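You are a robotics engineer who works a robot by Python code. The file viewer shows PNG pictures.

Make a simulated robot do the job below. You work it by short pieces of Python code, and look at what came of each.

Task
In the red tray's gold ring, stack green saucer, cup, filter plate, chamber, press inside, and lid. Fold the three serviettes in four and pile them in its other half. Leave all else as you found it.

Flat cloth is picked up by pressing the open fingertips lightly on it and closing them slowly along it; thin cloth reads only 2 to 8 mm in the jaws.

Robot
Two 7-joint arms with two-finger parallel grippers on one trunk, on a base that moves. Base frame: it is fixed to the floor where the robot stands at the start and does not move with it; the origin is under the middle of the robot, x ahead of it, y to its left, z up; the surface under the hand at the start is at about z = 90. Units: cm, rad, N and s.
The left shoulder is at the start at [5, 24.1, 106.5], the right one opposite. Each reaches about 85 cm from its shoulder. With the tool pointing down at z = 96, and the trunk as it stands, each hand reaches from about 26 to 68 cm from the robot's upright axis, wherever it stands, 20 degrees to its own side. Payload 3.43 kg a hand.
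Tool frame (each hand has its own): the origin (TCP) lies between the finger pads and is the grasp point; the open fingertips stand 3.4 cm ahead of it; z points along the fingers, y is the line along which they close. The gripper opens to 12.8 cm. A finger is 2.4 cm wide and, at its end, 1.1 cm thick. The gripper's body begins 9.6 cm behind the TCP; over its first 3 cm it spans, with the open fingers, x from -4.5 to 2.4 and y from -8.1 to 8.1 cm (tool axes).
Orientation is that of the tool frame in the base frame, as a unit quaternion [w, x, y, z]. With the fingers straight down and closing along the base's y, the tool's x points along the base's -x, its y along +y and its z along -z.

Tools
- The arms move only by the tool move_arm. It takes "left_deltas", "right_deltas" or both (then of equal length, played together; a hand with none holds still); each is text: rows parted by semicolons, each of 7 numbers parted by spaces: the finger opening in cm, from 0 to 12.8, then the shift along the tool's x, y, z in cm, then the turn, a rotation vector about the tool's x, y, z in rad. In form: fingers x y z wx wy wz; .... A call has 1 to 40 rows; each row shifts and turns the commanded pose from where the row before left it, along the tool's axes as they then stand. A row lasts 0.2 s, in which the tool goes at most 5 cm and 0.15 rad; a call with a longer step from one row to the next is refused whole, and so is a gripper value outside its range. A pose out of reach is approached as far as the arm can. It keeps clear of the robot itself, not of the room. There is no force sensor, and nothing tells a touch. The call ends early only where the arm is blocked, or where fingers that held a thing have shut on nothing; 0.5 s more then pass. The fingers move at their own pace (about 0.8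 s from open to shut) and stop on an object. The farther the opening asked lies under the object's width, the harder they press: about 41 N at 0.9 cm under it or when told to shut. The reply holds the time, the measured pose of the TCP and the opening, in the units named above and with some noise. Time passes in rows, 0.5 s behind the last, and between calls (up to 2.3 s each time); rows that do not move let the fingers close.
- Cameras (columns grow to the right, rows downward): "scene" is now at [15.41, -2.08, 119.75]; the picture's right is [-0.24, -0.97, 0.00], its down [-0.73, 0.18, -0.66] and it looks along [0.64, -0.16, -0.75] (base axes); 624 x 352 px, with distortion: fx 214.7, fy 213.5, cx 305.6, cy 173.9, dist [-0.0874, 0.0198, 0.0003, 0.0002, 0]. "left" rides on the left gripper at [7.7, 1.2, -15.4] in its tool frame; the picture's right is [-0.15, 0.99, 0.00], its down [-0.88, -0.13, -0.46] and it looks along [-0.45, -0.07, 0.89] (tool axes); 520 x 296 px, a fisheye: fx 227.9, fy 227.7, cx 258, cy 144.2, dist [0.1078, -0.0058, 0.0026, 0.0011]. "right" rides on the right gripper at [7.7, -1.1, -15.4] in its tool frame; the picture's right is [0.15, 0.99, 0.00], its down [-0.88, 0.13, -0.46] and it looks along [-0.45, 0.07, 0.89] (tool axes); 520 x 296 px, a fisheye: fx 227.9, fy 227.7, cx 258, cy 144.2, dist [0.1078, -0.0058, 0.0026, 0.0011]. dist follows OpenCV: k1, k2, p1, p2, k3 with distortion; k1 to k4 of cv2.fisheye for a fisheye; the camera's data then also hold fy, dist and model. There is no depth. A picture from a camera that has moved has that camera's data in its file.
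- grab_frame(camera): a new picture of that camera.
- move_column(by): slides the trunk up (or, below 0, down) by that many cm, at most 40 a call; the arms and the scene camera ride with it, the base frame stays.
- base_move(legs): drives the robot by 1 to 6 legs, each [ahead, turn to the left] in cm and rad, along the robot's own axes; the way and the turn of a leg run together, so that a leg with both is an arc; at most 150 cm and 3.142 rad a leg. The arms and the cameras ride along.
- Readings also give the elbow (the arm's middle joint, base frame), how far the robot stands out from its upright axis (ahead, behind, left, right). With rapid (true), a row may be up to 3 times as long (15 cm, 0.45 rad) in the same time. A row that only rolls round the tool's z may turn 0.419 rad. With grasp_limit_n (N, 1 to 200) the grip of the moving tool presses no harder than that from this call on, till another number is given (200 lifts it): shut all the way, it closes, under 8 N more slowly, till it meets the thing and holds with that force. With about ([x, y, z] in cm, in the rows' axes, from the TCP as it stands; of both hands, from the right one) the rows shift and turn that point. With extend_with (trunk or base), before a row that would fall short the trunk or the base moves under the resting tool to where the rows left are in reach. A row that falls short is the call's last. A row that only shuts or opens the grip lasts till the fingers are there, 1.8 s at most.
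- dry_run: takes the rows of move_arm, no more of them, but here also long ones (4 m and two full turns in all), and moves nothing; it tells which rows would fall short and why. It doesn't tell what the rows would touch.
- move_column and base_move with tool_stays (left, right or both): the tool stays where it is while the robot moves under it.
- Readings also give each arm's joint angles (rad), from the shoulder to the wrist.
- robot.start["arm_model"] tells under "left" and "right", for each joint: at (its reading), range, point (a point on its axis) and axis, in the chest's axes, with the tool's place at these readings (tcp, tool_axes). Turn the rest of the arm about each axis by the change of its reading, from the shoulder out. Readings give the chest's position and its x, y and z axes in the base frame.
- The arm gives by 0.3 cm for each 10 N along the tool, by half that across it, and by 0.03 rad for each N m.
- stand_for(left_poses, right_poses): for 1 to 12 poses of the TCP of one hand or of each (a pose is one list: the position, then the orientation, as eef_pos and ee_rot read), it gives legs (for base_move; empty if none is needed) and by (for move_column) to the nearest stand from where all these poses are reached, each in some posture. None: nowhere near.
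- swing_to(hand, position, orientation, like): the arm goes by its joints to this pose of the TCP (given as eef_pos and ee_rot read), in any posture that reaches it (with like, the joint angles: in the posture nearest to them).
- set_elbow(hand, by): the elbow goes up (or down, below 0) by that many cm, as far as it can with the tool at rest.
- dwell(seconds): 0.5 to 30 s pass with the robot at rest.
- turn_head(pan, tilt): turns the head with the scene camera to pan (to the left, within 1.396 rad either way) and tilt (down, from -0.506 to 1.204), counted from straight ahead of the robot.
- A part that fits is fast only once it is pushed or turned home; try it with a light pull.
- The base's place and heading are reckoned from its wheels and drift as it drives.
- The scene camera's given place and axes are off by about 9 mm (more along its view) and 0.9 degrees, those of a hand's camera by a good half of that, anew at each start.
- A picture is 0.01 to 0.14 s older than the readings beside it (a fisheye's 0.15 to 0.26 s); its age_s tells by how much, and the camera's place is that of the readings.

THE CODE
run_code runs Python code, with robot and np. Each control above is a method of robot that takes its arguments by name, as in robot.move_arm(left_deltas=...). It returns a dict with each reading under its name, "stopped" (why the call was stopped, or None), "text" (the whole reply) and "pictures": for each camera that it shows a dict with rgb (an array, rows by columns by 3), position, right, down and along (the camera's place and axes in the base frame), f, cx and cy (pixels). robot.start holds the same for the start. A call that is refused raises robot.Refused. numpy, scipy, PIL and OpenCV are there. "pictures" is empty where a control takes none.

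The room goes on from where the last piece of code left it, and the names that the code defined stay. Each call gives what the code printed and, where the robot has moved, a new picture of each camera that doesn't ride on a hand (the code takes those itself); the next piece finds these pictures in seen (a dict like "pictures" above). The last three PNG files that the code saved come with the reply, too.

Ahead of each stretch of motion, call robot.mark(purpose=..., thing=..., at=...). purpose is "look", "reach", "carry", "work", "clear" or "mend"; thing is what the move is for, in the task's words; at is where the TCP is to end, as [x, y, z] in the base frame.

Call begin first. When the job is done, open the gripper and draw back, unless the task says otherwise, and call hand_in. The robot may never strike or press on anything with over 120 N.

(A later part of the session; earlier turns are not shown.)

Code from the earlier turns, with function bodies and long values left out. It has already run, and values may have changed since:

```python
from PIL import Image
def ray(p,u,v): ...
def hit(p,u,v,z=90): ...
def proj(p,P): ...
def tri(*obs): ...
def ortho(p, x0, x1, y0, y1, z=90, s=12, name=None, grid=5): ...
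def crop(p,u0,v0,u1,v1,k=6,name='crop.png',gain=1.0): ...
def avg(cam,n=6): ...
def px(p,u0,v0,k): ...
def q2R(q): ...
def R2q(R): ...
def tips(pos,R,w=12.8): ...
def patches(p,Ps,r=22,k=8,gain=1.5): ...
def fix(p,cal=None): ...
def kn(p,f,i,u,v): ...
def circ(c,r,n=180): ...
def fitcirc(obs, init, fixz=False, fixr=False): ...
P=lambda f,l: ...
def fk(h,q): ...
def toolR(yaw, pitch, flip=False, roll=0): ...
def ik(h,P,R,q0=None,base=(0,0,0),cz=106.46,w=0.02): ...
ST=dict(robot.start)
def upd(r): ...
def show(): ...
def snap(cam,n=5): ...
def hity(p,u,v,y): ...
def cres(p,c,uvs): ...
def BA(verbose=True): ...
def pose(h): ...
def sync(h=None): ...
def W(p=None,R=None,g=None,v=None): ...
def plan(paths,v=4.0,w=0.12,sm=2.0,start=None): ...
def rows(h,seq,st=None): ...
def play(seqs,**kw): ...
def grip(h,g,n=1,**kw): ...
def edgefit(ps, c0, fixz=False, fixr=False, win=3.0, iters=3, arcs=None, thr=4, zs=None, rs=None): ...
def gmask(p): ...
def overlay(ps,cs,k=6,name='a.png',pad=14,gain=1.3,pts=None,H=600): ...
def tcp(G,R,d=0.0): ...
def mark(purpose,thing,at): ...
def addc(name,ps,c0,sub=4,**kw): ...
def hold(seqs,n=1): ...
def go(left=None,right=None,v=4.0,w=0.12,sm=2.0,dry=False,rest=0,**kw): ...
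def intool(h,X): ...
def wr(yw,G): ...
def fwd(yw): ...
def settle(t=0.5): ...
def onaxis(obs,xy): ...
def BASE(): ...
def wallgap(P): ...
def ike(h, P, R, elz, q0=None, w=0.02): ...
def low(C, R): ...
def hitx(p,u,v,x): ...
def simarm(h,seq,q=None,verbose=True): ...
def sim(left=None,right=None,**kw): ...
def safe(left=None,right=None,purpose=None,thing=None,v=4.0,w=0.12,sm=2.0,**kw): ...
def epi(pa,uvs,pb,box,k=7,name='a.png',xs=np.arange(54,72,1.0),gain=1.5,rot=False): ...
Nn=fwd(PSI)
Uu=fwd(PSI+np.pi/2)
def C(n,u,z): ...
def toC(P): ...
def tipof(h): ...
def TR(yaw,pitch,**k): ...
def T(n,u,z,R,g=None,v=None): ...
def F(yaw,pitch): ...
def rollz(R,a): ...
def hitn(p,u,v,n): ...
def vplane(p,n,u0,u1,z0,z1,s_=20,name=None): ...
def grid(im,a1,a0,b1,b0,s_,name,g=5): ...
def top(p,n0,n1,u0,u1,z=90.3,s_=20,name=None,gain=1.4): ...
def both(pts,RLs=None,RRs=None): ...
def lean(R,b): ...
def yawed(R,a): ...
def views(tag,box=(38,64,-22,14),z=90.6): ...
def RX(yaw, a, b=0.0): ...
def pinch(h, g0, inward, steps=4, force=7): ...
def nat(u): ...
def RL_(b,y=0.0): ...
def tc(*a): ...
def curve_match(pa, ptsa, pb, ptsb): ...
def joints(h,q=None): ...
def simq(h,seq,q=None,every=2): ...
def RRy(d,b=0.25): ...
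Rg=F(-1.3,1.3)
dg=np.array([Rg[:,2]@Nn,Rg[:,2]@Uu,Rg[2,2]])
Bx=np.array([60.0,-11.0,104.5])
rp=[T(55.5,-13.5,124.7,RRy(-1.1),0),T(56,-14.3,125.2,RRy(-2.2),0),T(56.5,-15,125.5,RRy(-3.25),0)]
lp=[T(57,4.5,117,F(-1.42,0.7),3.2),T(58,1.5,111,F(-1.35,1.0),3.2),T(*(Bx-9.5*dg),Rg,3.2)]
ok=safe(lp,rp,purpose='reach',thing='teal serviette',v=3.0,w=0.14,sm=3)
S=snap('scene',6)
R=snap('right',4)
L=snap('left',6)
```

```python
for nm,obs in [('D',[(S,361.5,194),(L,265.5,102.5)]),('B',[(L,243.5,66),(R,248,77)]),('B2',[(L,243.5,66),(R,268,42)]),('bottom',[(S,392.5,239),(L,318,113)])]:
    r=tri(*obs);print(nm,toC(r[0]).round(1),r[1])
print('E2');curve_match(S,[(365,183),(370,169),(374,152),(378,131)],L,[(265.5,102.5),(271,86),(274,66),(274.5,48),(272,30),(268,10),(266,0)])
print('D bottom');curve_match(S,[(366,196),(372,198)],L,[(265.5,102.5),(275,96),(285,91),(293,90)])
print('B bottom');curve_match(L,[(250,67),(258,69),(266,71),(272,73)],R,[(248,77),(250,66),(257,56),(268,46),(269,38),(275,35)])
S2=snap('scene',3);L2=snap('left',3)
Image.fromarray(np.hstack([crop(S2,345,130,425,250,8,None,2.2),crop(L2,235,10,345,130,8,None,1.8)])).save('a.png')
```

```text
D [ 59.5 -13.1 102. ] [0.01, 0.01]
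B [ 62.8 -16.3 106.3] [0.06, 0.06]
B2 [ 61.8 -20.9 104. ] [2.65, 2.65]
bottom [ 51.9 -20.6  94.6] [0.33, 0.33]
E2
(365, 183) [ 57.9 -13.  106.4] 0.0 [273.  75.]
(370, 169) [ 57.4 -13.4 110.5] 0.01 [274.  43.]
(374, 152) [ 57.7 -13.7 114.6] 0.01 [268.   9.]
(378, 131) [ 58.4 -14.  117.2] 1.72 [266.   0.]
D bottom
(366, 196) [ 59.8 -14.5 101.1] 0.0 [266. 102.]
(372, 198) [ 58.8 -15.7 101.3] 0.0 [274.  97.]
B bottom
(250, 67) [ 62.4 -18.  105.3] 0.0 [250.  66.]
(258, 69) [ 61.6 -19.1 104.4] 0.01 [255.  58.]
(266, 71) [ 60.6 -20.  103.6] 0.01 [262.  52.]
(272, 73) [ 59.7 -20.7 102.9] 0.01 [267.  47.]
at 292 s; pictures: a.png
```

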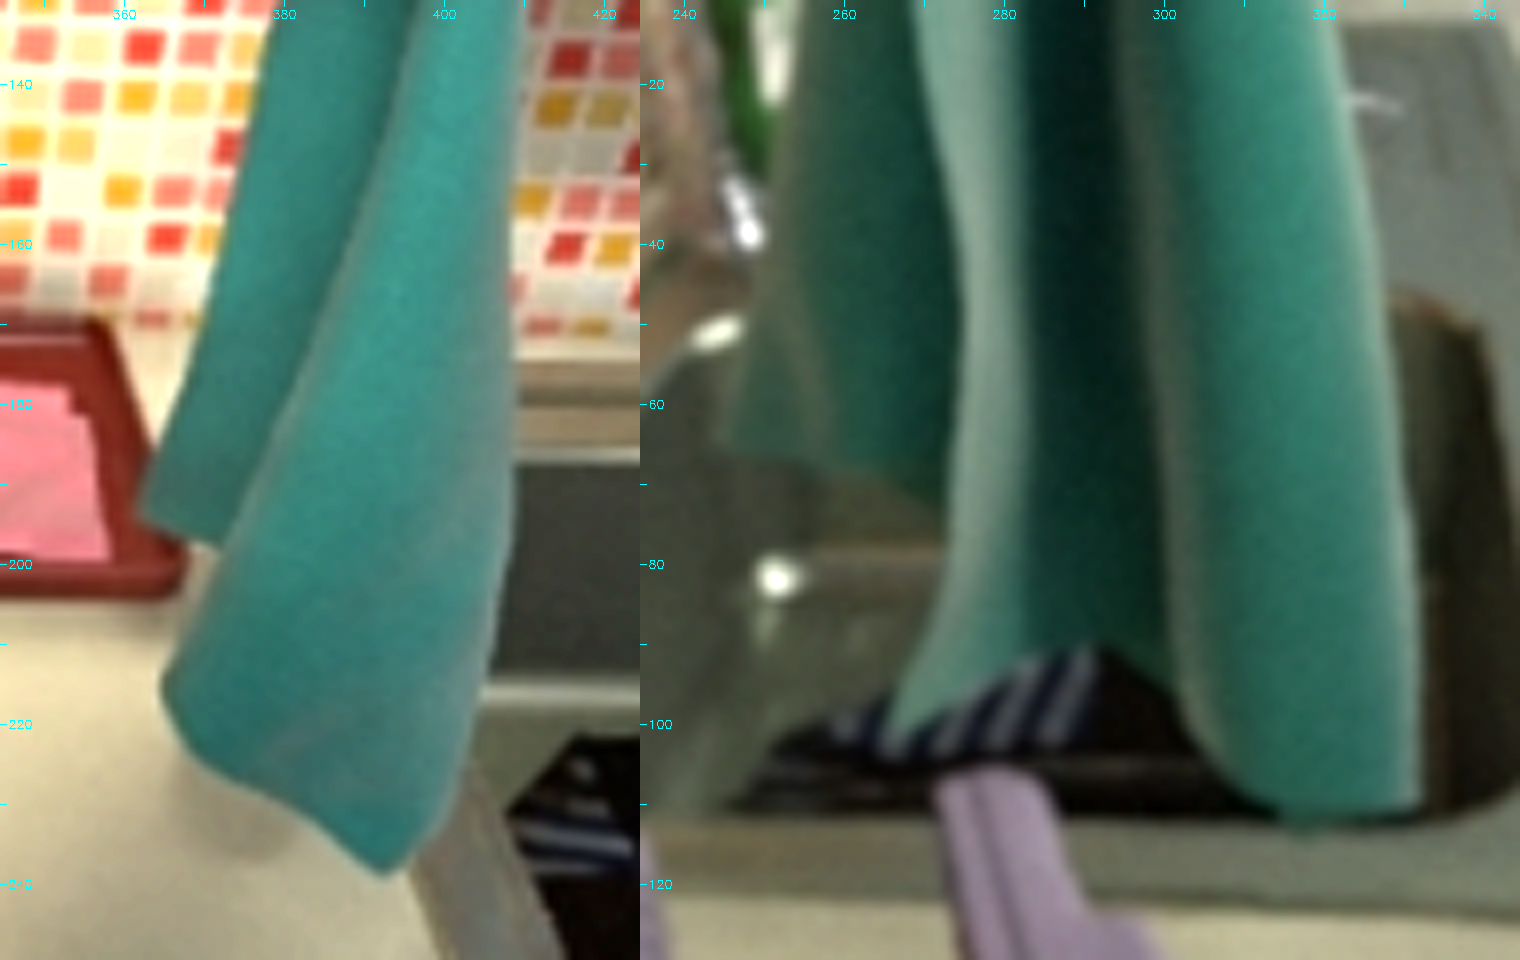

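```python
Rg=F(-1.55,1.3);dg=np.array([Rg[:,2]@Nn,Rg[:,2]@Uu,Rg[2,2]])
Gb=np.array([62.1,-19.0,106.2])
sim(left=[T(61.5,-7,109,Rg,3.0),T(*Gb,Rg,3.0)]);go(left=[T(61.5,-7,109,Rg,3.0),T(*Gb,Rg,3.0)],dry=True)
ok=safe(left=[T(61.0,-7,109,F(-1.48,1.3),3.0),T(*(Gb-6.0*dg),Rg,3.0)],purpose='reach',thing='teal serviette',v=2.8,rest=2)
S=snap('scene',4);R=snap('right',4);L=snap('left',6)
Image.fromarray(np.hstack([crop(L,200,40,330,170,7,None,1.8),crop(R,215,10,345,140,7,None,1.5)])).save('a.png')
print(proj(L,[C(62.8,-16.3,106.3),C(*Gb)]).round(0),proj(R,[C(62.8,-16.3,106.3)]).round(0))
```

```text
left maxerr 0.02 gap min 13.3 end 33.5 elbow [ 45.  15. 113.] q [ 1.36 -0.01 -1.19  0.62 -0.79  1.01 -1.34] margins [1.6  0.39 1.33 0.59 1.99 0.96 1.66]
8 rows: every row is in reach
left maxerr 0.02 gap min 13.1 end 27.9 elbow [ 46.  21. 113.] q [ 1.36  0.17 -1.18  0.81 -0.78  1.03 -1.28] margins [1.61 0.57 1.32 0.77 1.98 0.97 1.72]
7 rows: every row is in reach
left n 9 at [ 67.24 -19.72 108.8 ] err [0.09 0.03 0.09] rot err 0.010 w 2.93 elbow [45.8, 21.0, 112.6]
[[251. 117.]
 [257. 103.]] [[248.  77.]]
at 295 s; pictures: scene, a.png
```

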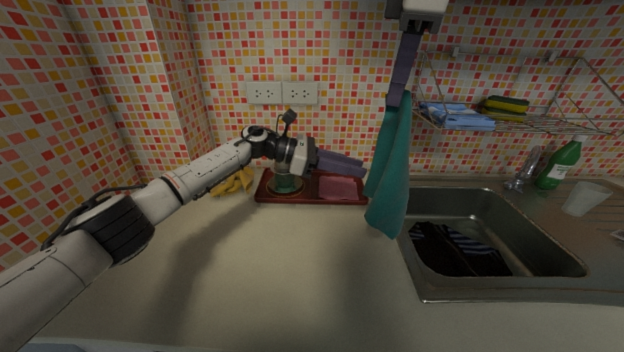

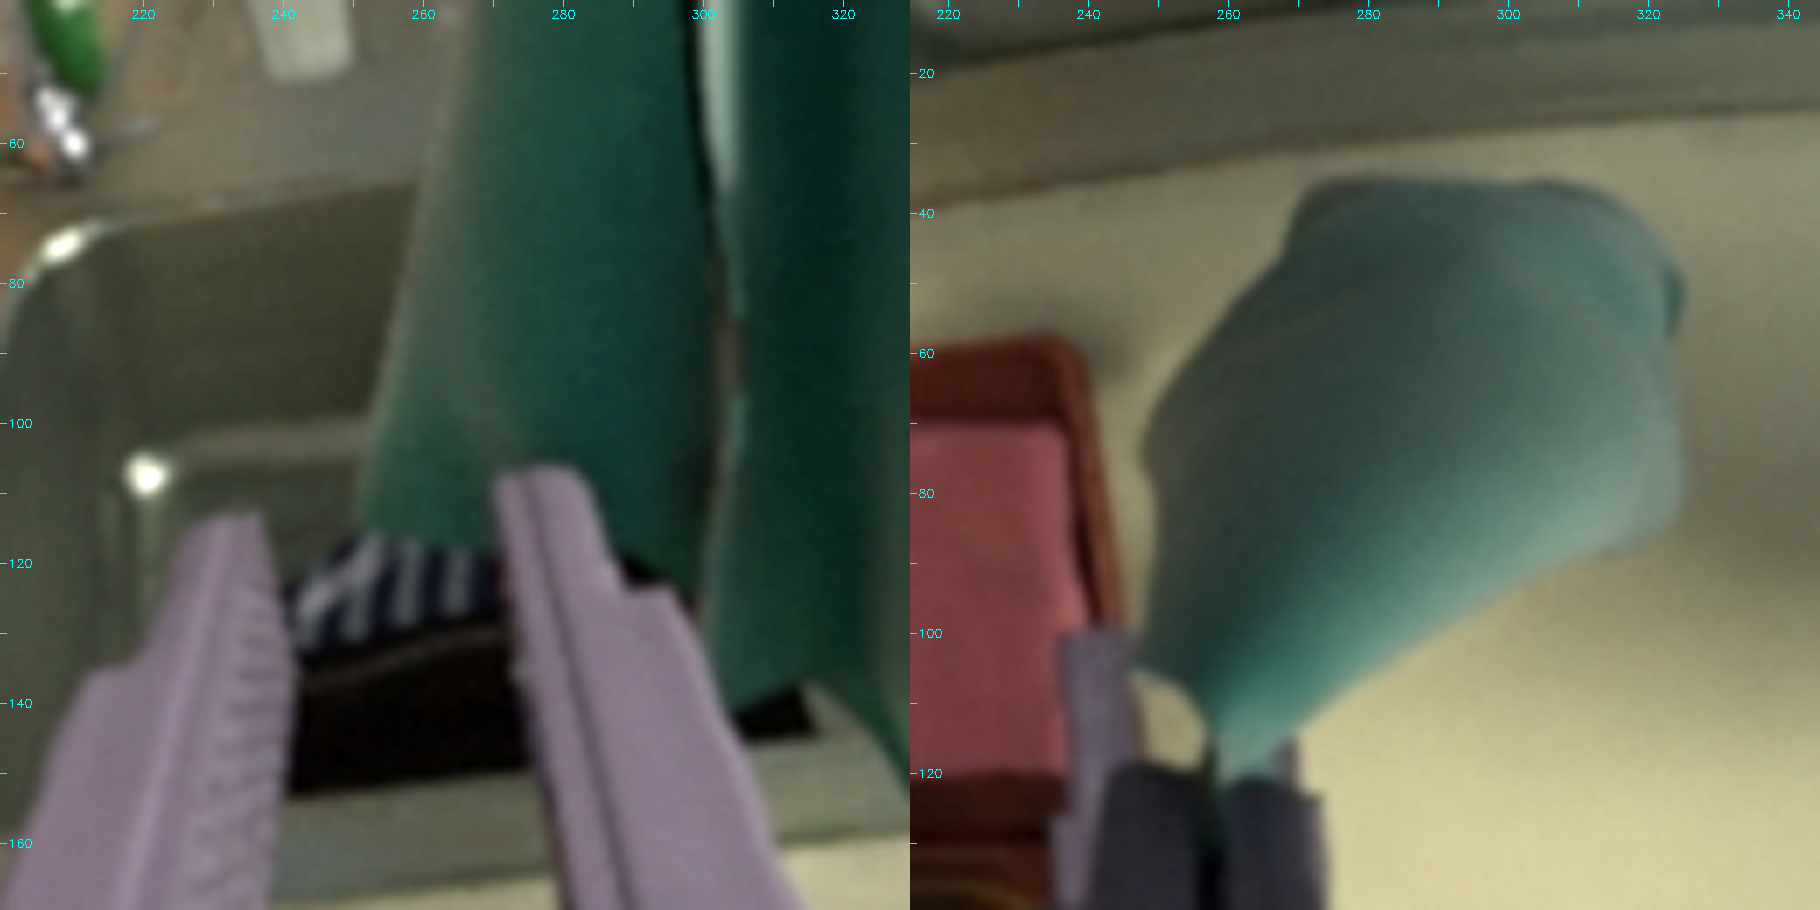

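```python
ok=safe(left=[T(62.0,-18.9,106.3,Rg,3.0)],v=1.8,sm=1.5)
grip('left',0,n=3,grasp_limit_n=25)
S=snap('scene',4);R=snap('right',4);L=snap('left',4)
Image.fromarray(np.hstack([crop(L,200,40,330,170,7,None,1.8),crop(S,320,110,450,240,7,None,1.8)])).save('a.png')
```

```text
left maxerr 0.01 gap min 28.4 end 33.2 elbow [ 45.  16. 113.] q [ 1.36 -0.   -1.18  0.64 -0.8   1.01 -1.33] margins [1.61 0.4  1.39 0.61 2.06 0.98 1.68]
5 rows: every row is in reach
left n 5 at [ 66.55 -25.33 107.32] err [0.14 0.05 0.11] rot err 0.010 w 2.93 elbow [45.3, 15.81, 112.6]
left n 3 at [ 66.57 -25.34 107.33] err [0.16 0.04 0.12] rot err 0.010 w 0.0 elbow [45.3, 15.8, 112.7]
at 300 s; pictures: scene, a.png
```

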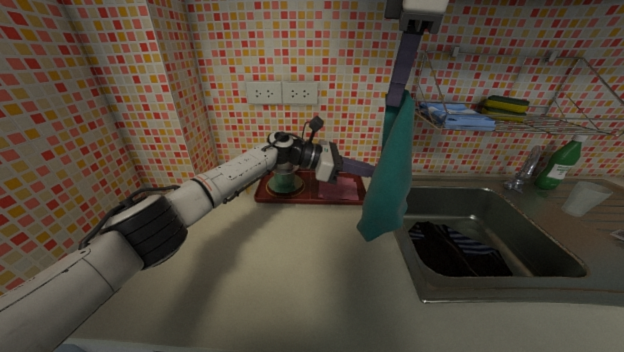

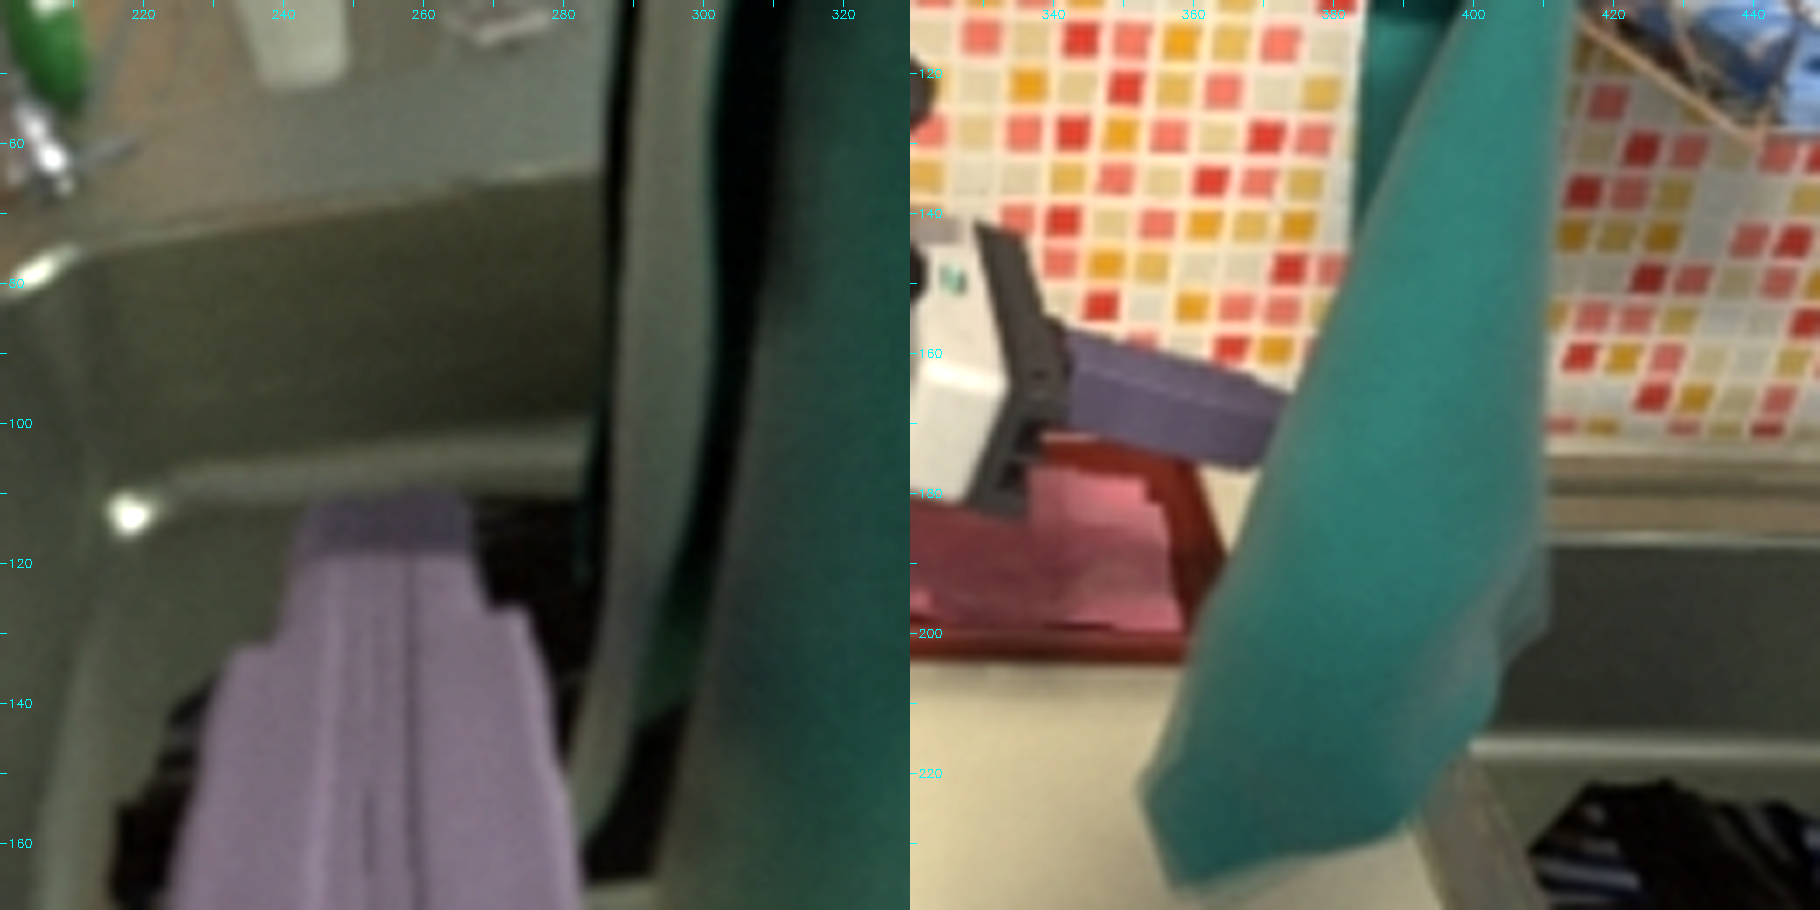

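```python
Rr2=yawed(RRy(-3.25),0.55)
ok=safe([T(*(np.array([62.0,-18.9,106.3])-5*dg),Rg,0),T(61.0,-9.0,109,Rg,3.6)],[T(56.5,-15,125.5,RRy(-3.25),0),T(55.5,-15,125.5,Rr2,0)],purpose='mend',thing='teal serviette',v=2.5,w=0.1,sm=3)
settle(2.0)
S=snap('scene',4);R=snap('right',4);L=snap('left',4)
Image.fromarray(np.hstack([crop(L,200,20,350,170,6,None,1.8),crop(S,335,100,445,250,6,None,1.8)])).save('a.png')
_=crop(R,200,0,350,140,7,'b.png',1.5)
```

```text
left maxerr 0.02 gap min 23.7 end 23.7 elbow [ 46.  25. 112.] q [ 1.34  0.31 -1.15  0.96 -0.79  1.05 -1.23] margins [1.61 0.42 1.39 0.62 2.05 0.96 1.68]
right maxerr 0.02 gap min 84.8 end 87.9 elbow [ 28. -37. 140.] q [ 2.4   0.33 -2.01  0.96 -0.87  1.67  1.88] margins [0.53 0.63 0.44 0.88 1.99 0.33 0.6 ]
11 rows: every row is in reach
left n 11 at [ 66.89 -15.42 110.01] err [0.15 0.01 0.1 ] rot err 0.007 w 3.61 elbow [45.7, 25.3, 112.8]
right n 11 at [ 59.46 -24.32 128.69] err [ 0.11 -0.08 -0.1 ] rot err 0.004 w 0.19 elbow [28.5, -37.1, 139.9]
at 306 s; pictures: scene, a.png, b.png
```

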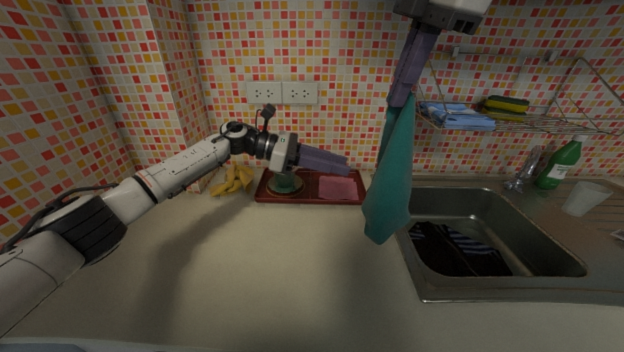

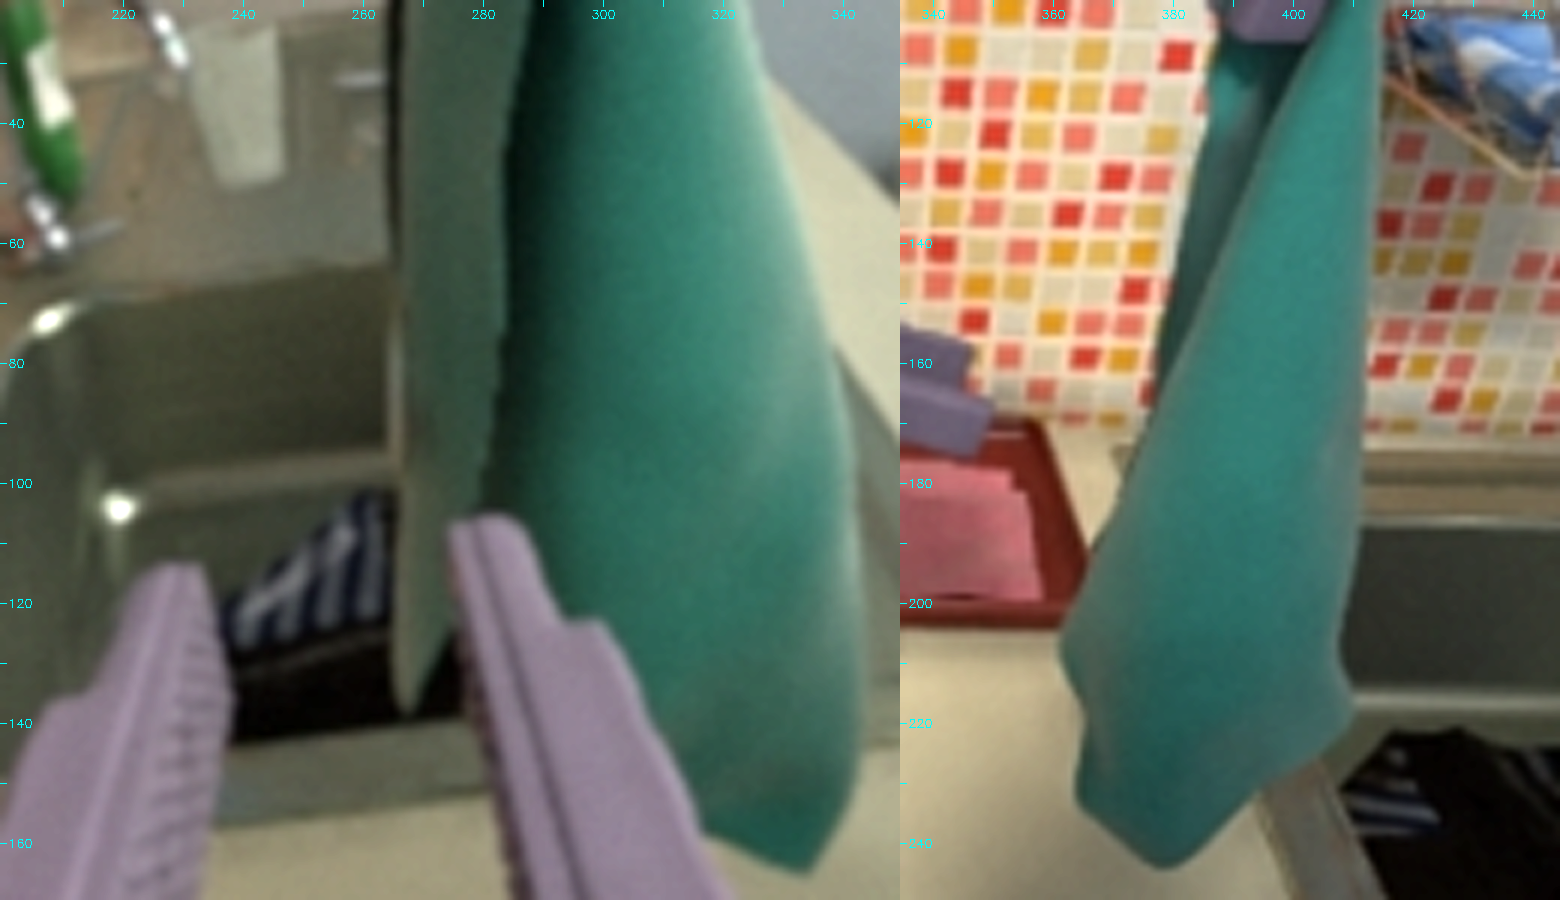

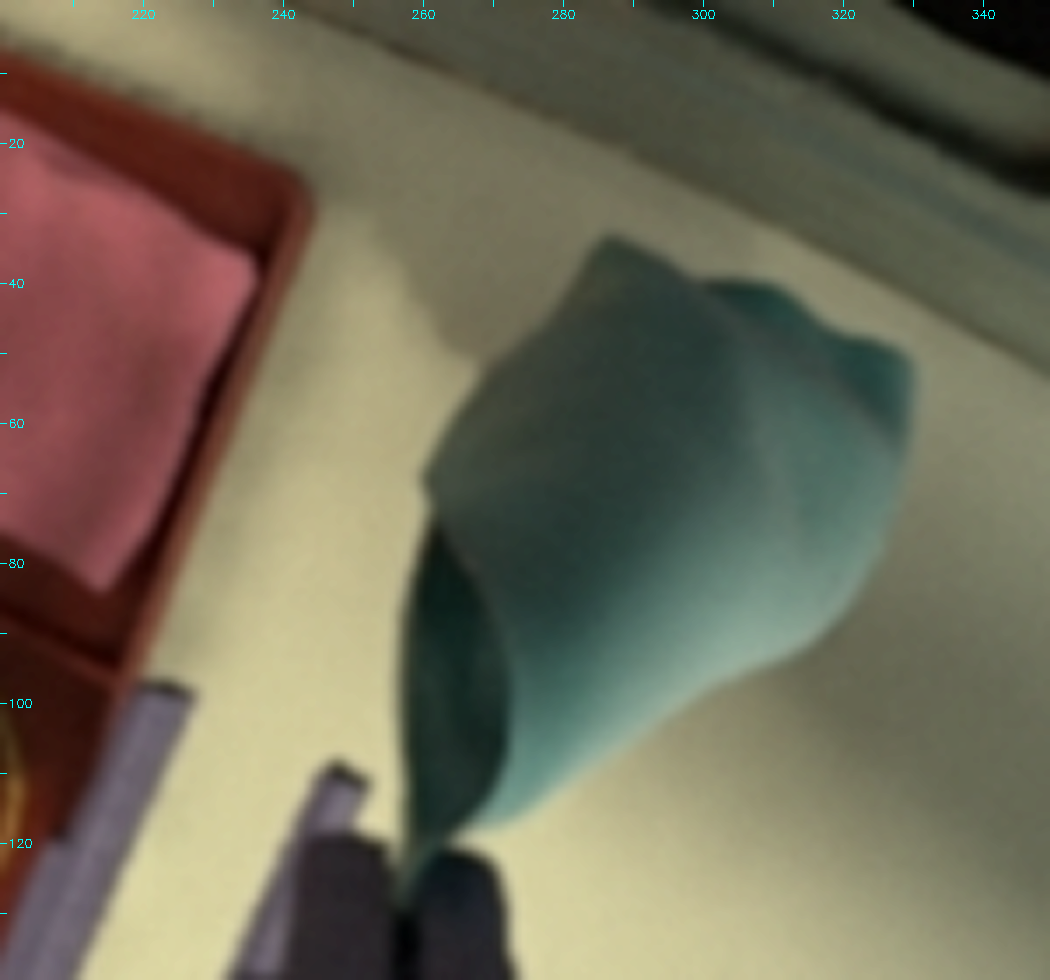

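```python
S=snap('scene',6);R=snap('right',8);L=snap('left',10)
for z in (102,104,106,108,112,116,120): P=hit(R,260,68,z);print(z,toC(P).round(1),proj(L,[P]).round(0),proj(S,[P]).round(0))
for z in (100,102,104): P=hit(L,268,139,z);print('D',z,toC(P).round(1),proj(R,[P]).round(0),proj(S,[P]).round(0))
_=crop(L,240,0,320,150,8,'a.png',2.5)
_=crop(R,235,40,305,135,11,'b.png',2.2)
```

```text
102 [ 60.9 -14.1 102. ] [[265. 141.]] [[364. 190.]]
104 [ 60.6 -14.6 104. ] [[265. 126.]] [[368. 185.]]
106 [ 60.3 -15.1 106. ] [[265. 110.]] [[371. 179.]]
108 [ 60.  -15.6 108. ] [[265.  94.]] [[375. 172.]]
112 [ 59.4 -16.7 112. ] [[265.  58.]] [[384. 159.]]
116 [ 58.9 -17.8 116. ] [[265.  19.]] [[393. 144.]]
120 [ 58.3 -18.8 120. ] [[265. -21.]] [[403. 127.]]
D 100 [ 60.5 -16.6 100. ] [[270.  55.]] [[373. 198.]]
D 102 [ 60.4 -14.4 102. ] [[263.  68.]] [[366. 191.]]
D 104 [ 60.3 -12.1 104. ] [[256.  81.]] [[358. 185.]]
at 306 s; pictures: a.png, b.png
```

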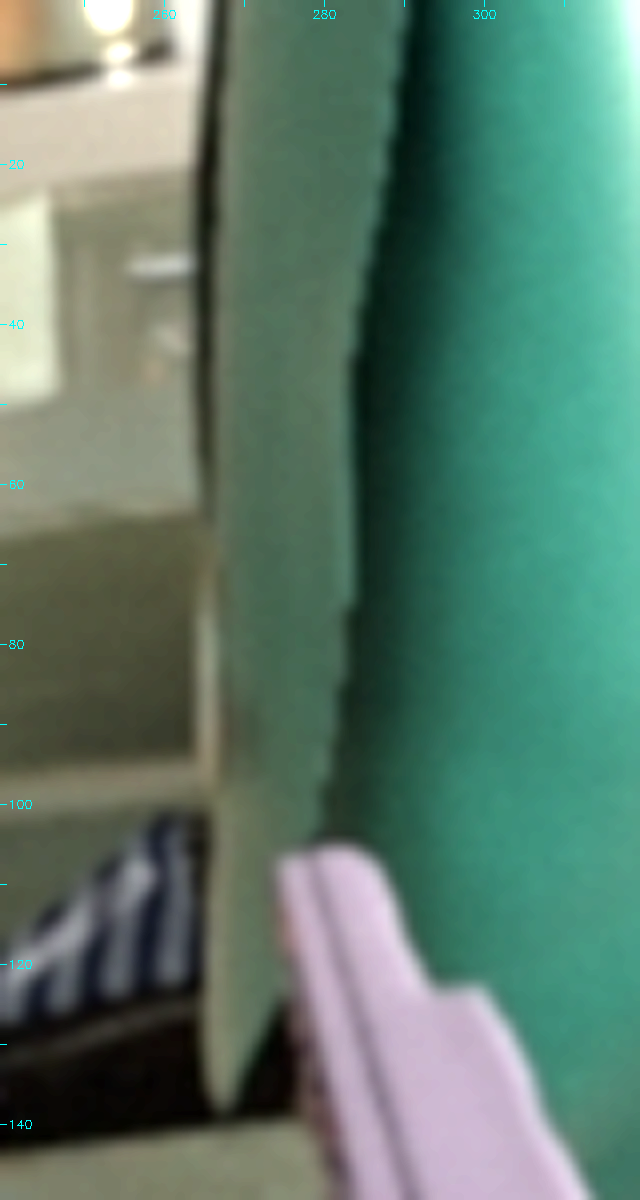

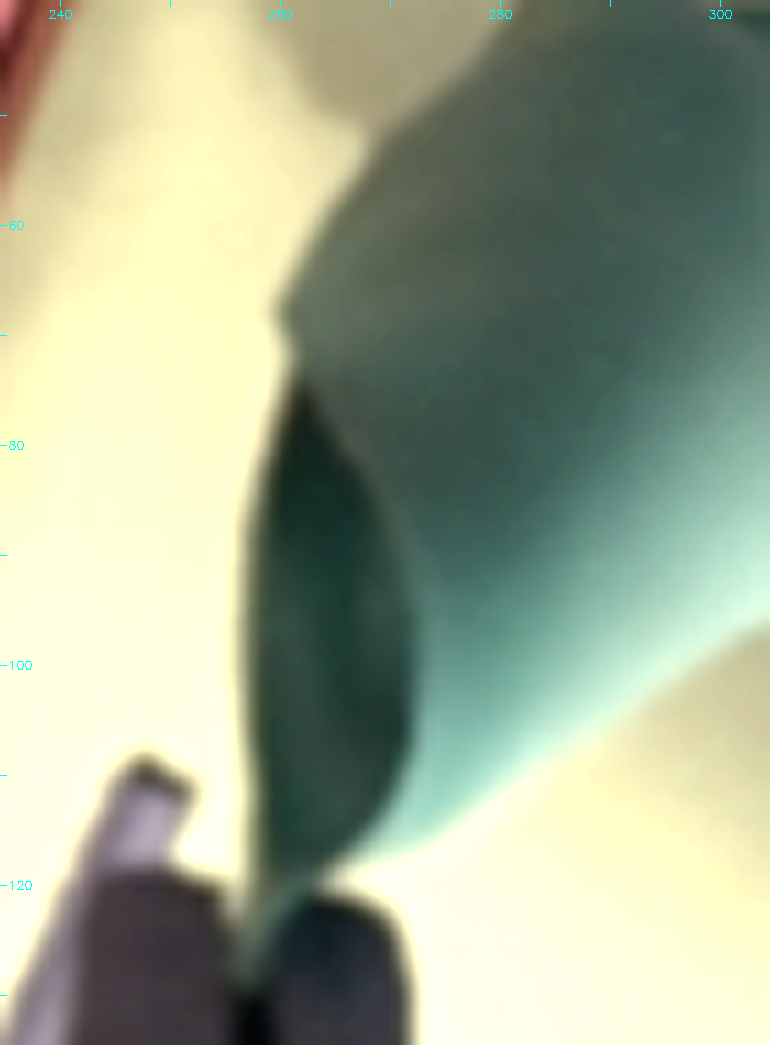

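```python
La=L
Rg=F(-1.52,1.3);dg=np.array([Rg[:,2]@Nn,Rg[:,2]@Uu,Rg[2,2]])
ok=safe(left=[T(59.8,-10.8,104.2,Rg,3.4)],purpose='reach',thing='teal serviette',v=2.5,rest=2)
S=snap('scene',6);R=snap('right',6);L=snap('left',8)
Image.fromarray(np.hstack([crop(L,215,30,315,160,8,None,2.4),crop(S,335,140,435,270,8,None,1.8)])).save('a.png')
for z in (100,101,102,103): P=hit(La,267.5,139,z);print('D',z,toC(P).round(1),proj(L,[P]).round(0),proj(S,[P]).round(0))
```

```text
left maxerr 0.01 gap min 23.2 end 23.2 elbow [ 45.  26. 110.] q [ 1.26  0.32 -1.21  1.06 -0.79  0.91 -1.25] margins [1.62 0.72 1.36 0.94 2.07 0.98 1.75]
5 rows: every row is in reach
left n 7 at [ 65.25 -16.99 105.19] err [0.04 0.06 0.08] rot err 0.009 w 3.31 elbow [44.9, 26.0, 109.8]
D 100 [ 60.6 -16.6 100. ] [[255. 121.]] [[373. 197.]]
D 101 [ 60.5 -15.5 101. ] [[254. 120.]] [[370. 194.]]
D 102 [ 60.5 -14.4 102. ] [[253. 119.]] [[366. 191.]]
D 103 [ 60.4 -13.3 103. ] [[252. 117.]] [[362. 188.]]
at 307 s; pictures: scene, a.png
```

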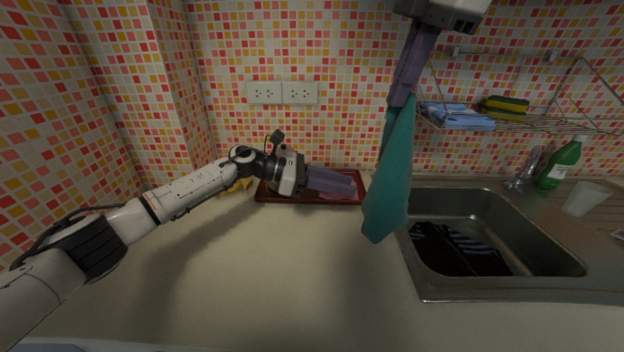

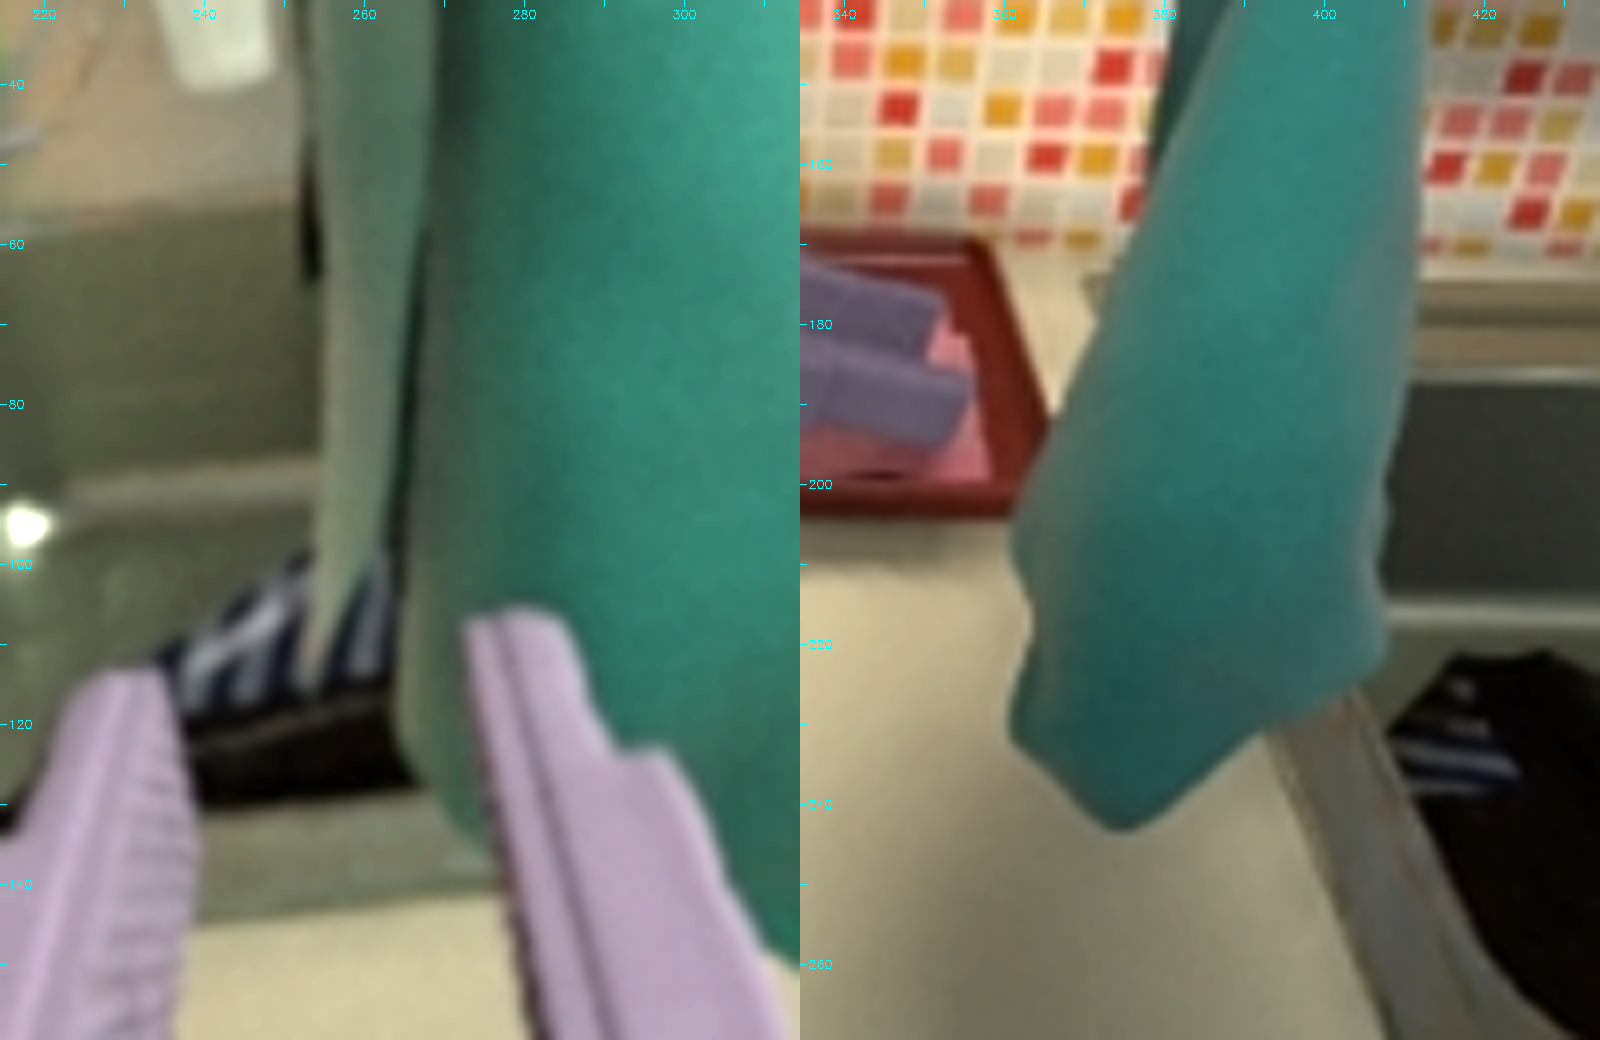

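```python
RRn=lean(TR(1.4,1.1),0.12)
rp=[T(55.5,-15.5,126,lean(TR(1.65,0.55),0.2),0),T(55.5,-16,127,RRn,0)]
lp=[T(59.5,-6,105.5,Rg,3.4),T(58.5,-3.5,106,F(-1.4,1.3),3.4)]
ok=safe(lp,rp,purpose='mend',thing='teal serviette',v=2.5,w=0.11,sm=3)
if ok: settle(2.5)
S=snap('scene',4);R=snap('right',4);L=snap('left',4)
Image.fromarray(np.hstack([crop(L,190,0,350,170,6,None,1.8),crop(S,330,80,440,250,6,None,1.8)])).save('a.png')
_=crop(R,160,0,360,160,5,'b.png',1.5);print(ST['right_joint angles'])
```

```text
left maxerr 0.02 gap min 15.2 end 15.2 elbow [ 42.  34. 110.] q [ 1.23  0.61 -1.2   1.39 -0.82  0.78 -1.11] margins [1.71 0.73 1.36 1.03 2.04 1.05 1.75]
right maxerr 0.01 gap min 88.2 end 102.9 elbow [ 23. -52. 129.] q [ 2.12  0.91 -1.78  1.26 -0.39  1.23  2.  ] margins [0.57 0.74 0.57 0.9  2.   0.33 0.99]
13 rows: every row is in reach
left n 13 at [ 64.65  -9.59 106.97] err [0.14 0.04 0.06] rot err 0.004 w 3.31 elbow [42.5, 34.2, 110.3]
right n 13 at [ 58.98 -27.79 128.34] err [ 0.08 -0.03 -0.13] rot err 0.009 w 0.19 elbow [23.2, -51.6, 129.0]
[2.129, 0.908, -1.799, 1.253, -0.387, 1.234, 2.004]
at 315 s; pictures: scene, a.png, b.png
```

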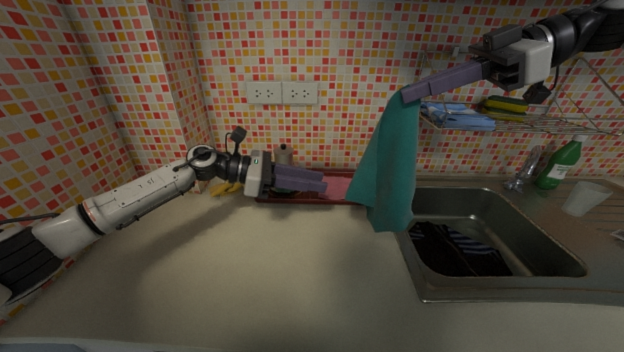

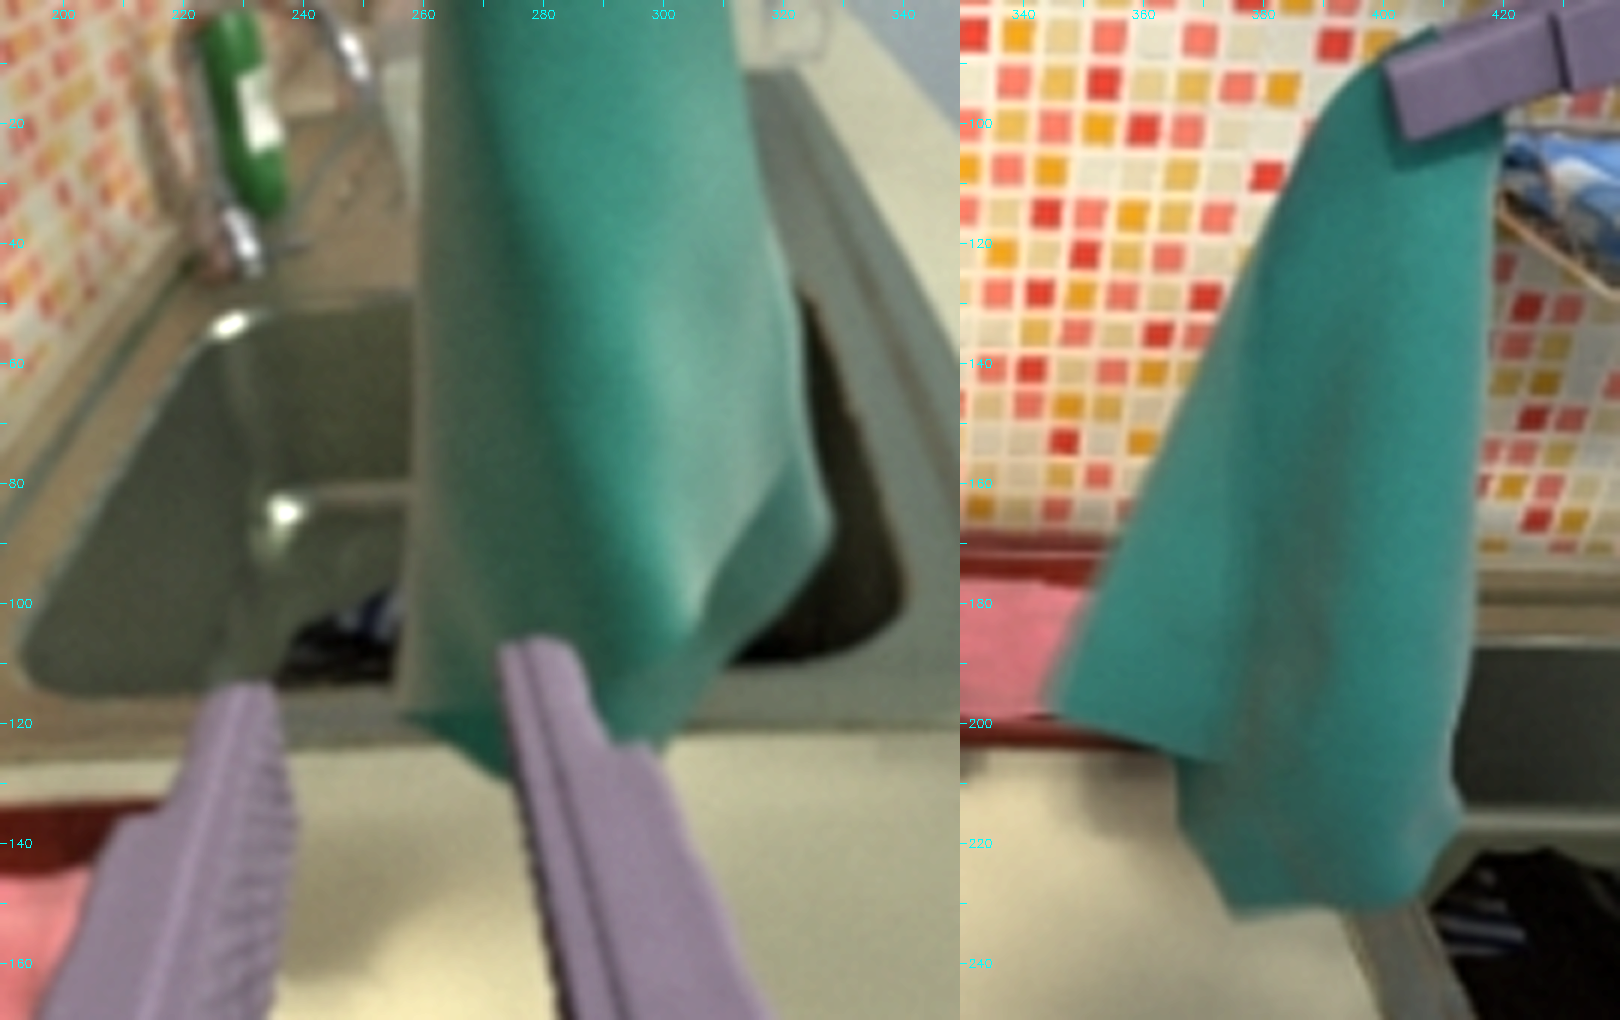

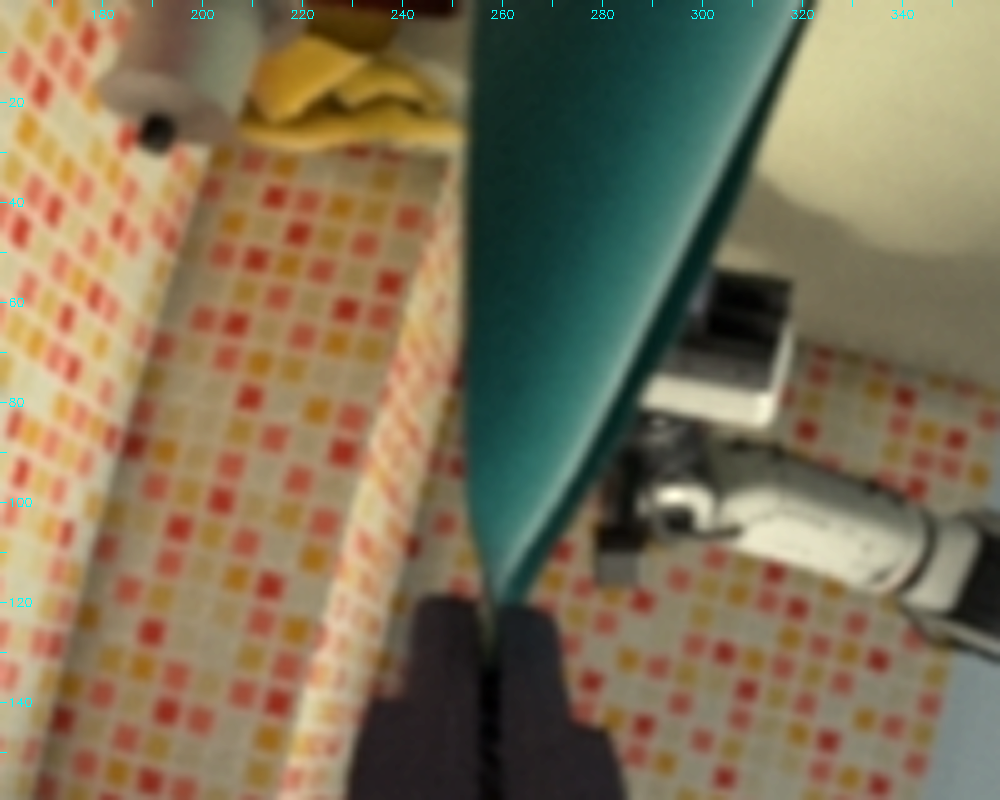

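```python
S=snap('scene',6);L=snap('left',6)
Image.fromarray(np.hstack([crop(L,235,30,335,140,9,None,2.0),crop(S,330,120,420,230,9,None,1.8)])).save('a.png')
```

```text
at 315 s; pictures: a.png
```

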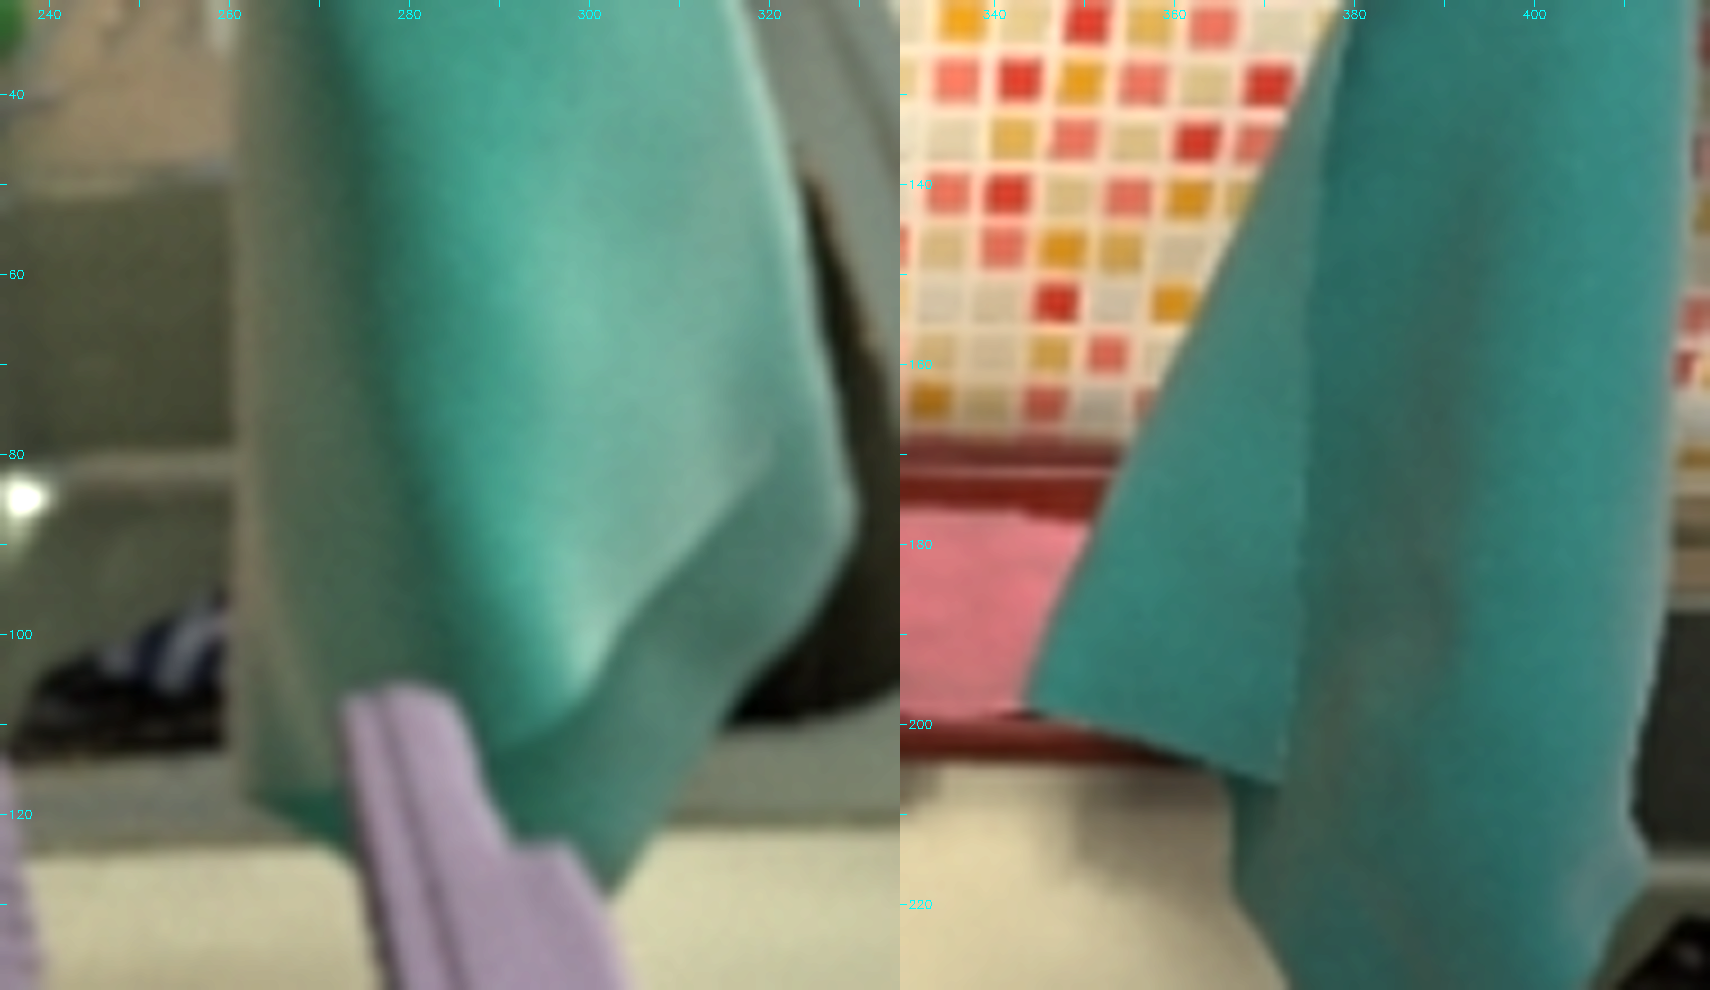

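```python
r=tri((S,343,198.3),(L,260.5,118));print(toC(r[0]).round(2),r[1])
print('E2');curve_match(S,[(346,190),(351,178),(358,164),(367,145)],L,[(260.5,118),(260,100),(260.5,70),(260.5,40),(260,0)])
print('bottom');curve_match(S,[(348,199.5),(353,200.8),(358,202.3),(365,204.3),(371,206)],L,[(260.5,118),(270,117),(280,115),(290,112.5),(298,108)])
```

```text
[ 58.95  -8.79 101.67] [0.76, 0.76]
E2
(346, 190) [ 59.2  -9.1 103.2] 0.01 [260. 112.]
(351, 178) [ 58.7  -9.8 107.1] 0.01 [260.  79.]
(358, 164) [ 58.2 -10.8 111.2] 0.01 [260.  40.]
(367, 145) [ 58.1 -12.1 115.5] 0.43 [260.   0.]
bottom
(348, 199.5) [ 56.2  -9.2 102.7] 0.0 [286. 113.]
(353, 200.8) [ 57.4 -10.7 101.3] 0.0 [278. 115.]
(358, 202.3) [ 58.5 -12.3 100. ] 0.0 [271. 117.]
(365, 204.3) [ 60.  -14.7  98.1] 0.0 [264. 118.]
(371, 206) [ 61.  -16.7  96.6] 0.07 [260. 118.]
at 315 s; pictures: none, as the robot has not moved
```

```python
for n in np.arange(54,63,1.0):
    P=C(*hitn(S,343,198.3,n));print(n,toC(P).round(1),proj(L,[P]).round(0))
print(S.get('age_s'),L.get('age_s'))
settle(0.5)
S=snap('scene',2);L=snap('left',2)
Image.fromarray(np.hstack([crop(L,235,30,335,160,8,None,2.0),crop(S,330,110,420,240,8,None,1.8)])).save('a.png')
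```

```text
54.0 [ 54.   -7.6 104.7] [[305. 106.]]
55.0 [ 55.   -7.8 103.9] [[296. 112.]]
56.0 [ 56.   -8.  103.1] [[287. 117.]]
57.0 [ 57.   -8.2 102.4] [[279. 121.]]
58.0 [ 58.   -8.3 101.6] [[271. 126.]]
59.0 [ 59.   -8.5 100.8] [[264. 130.]]
60.0 [ 60.   -8.7 100. ] [[257. 134.]]
61.0 [61.  -8.9 99.2] [[251. 138.]]
62.0 [62.  -9.1 98.4] [[245. 142.]]
0.037 0.197
at 316 s; pictures: scene, a.png
```

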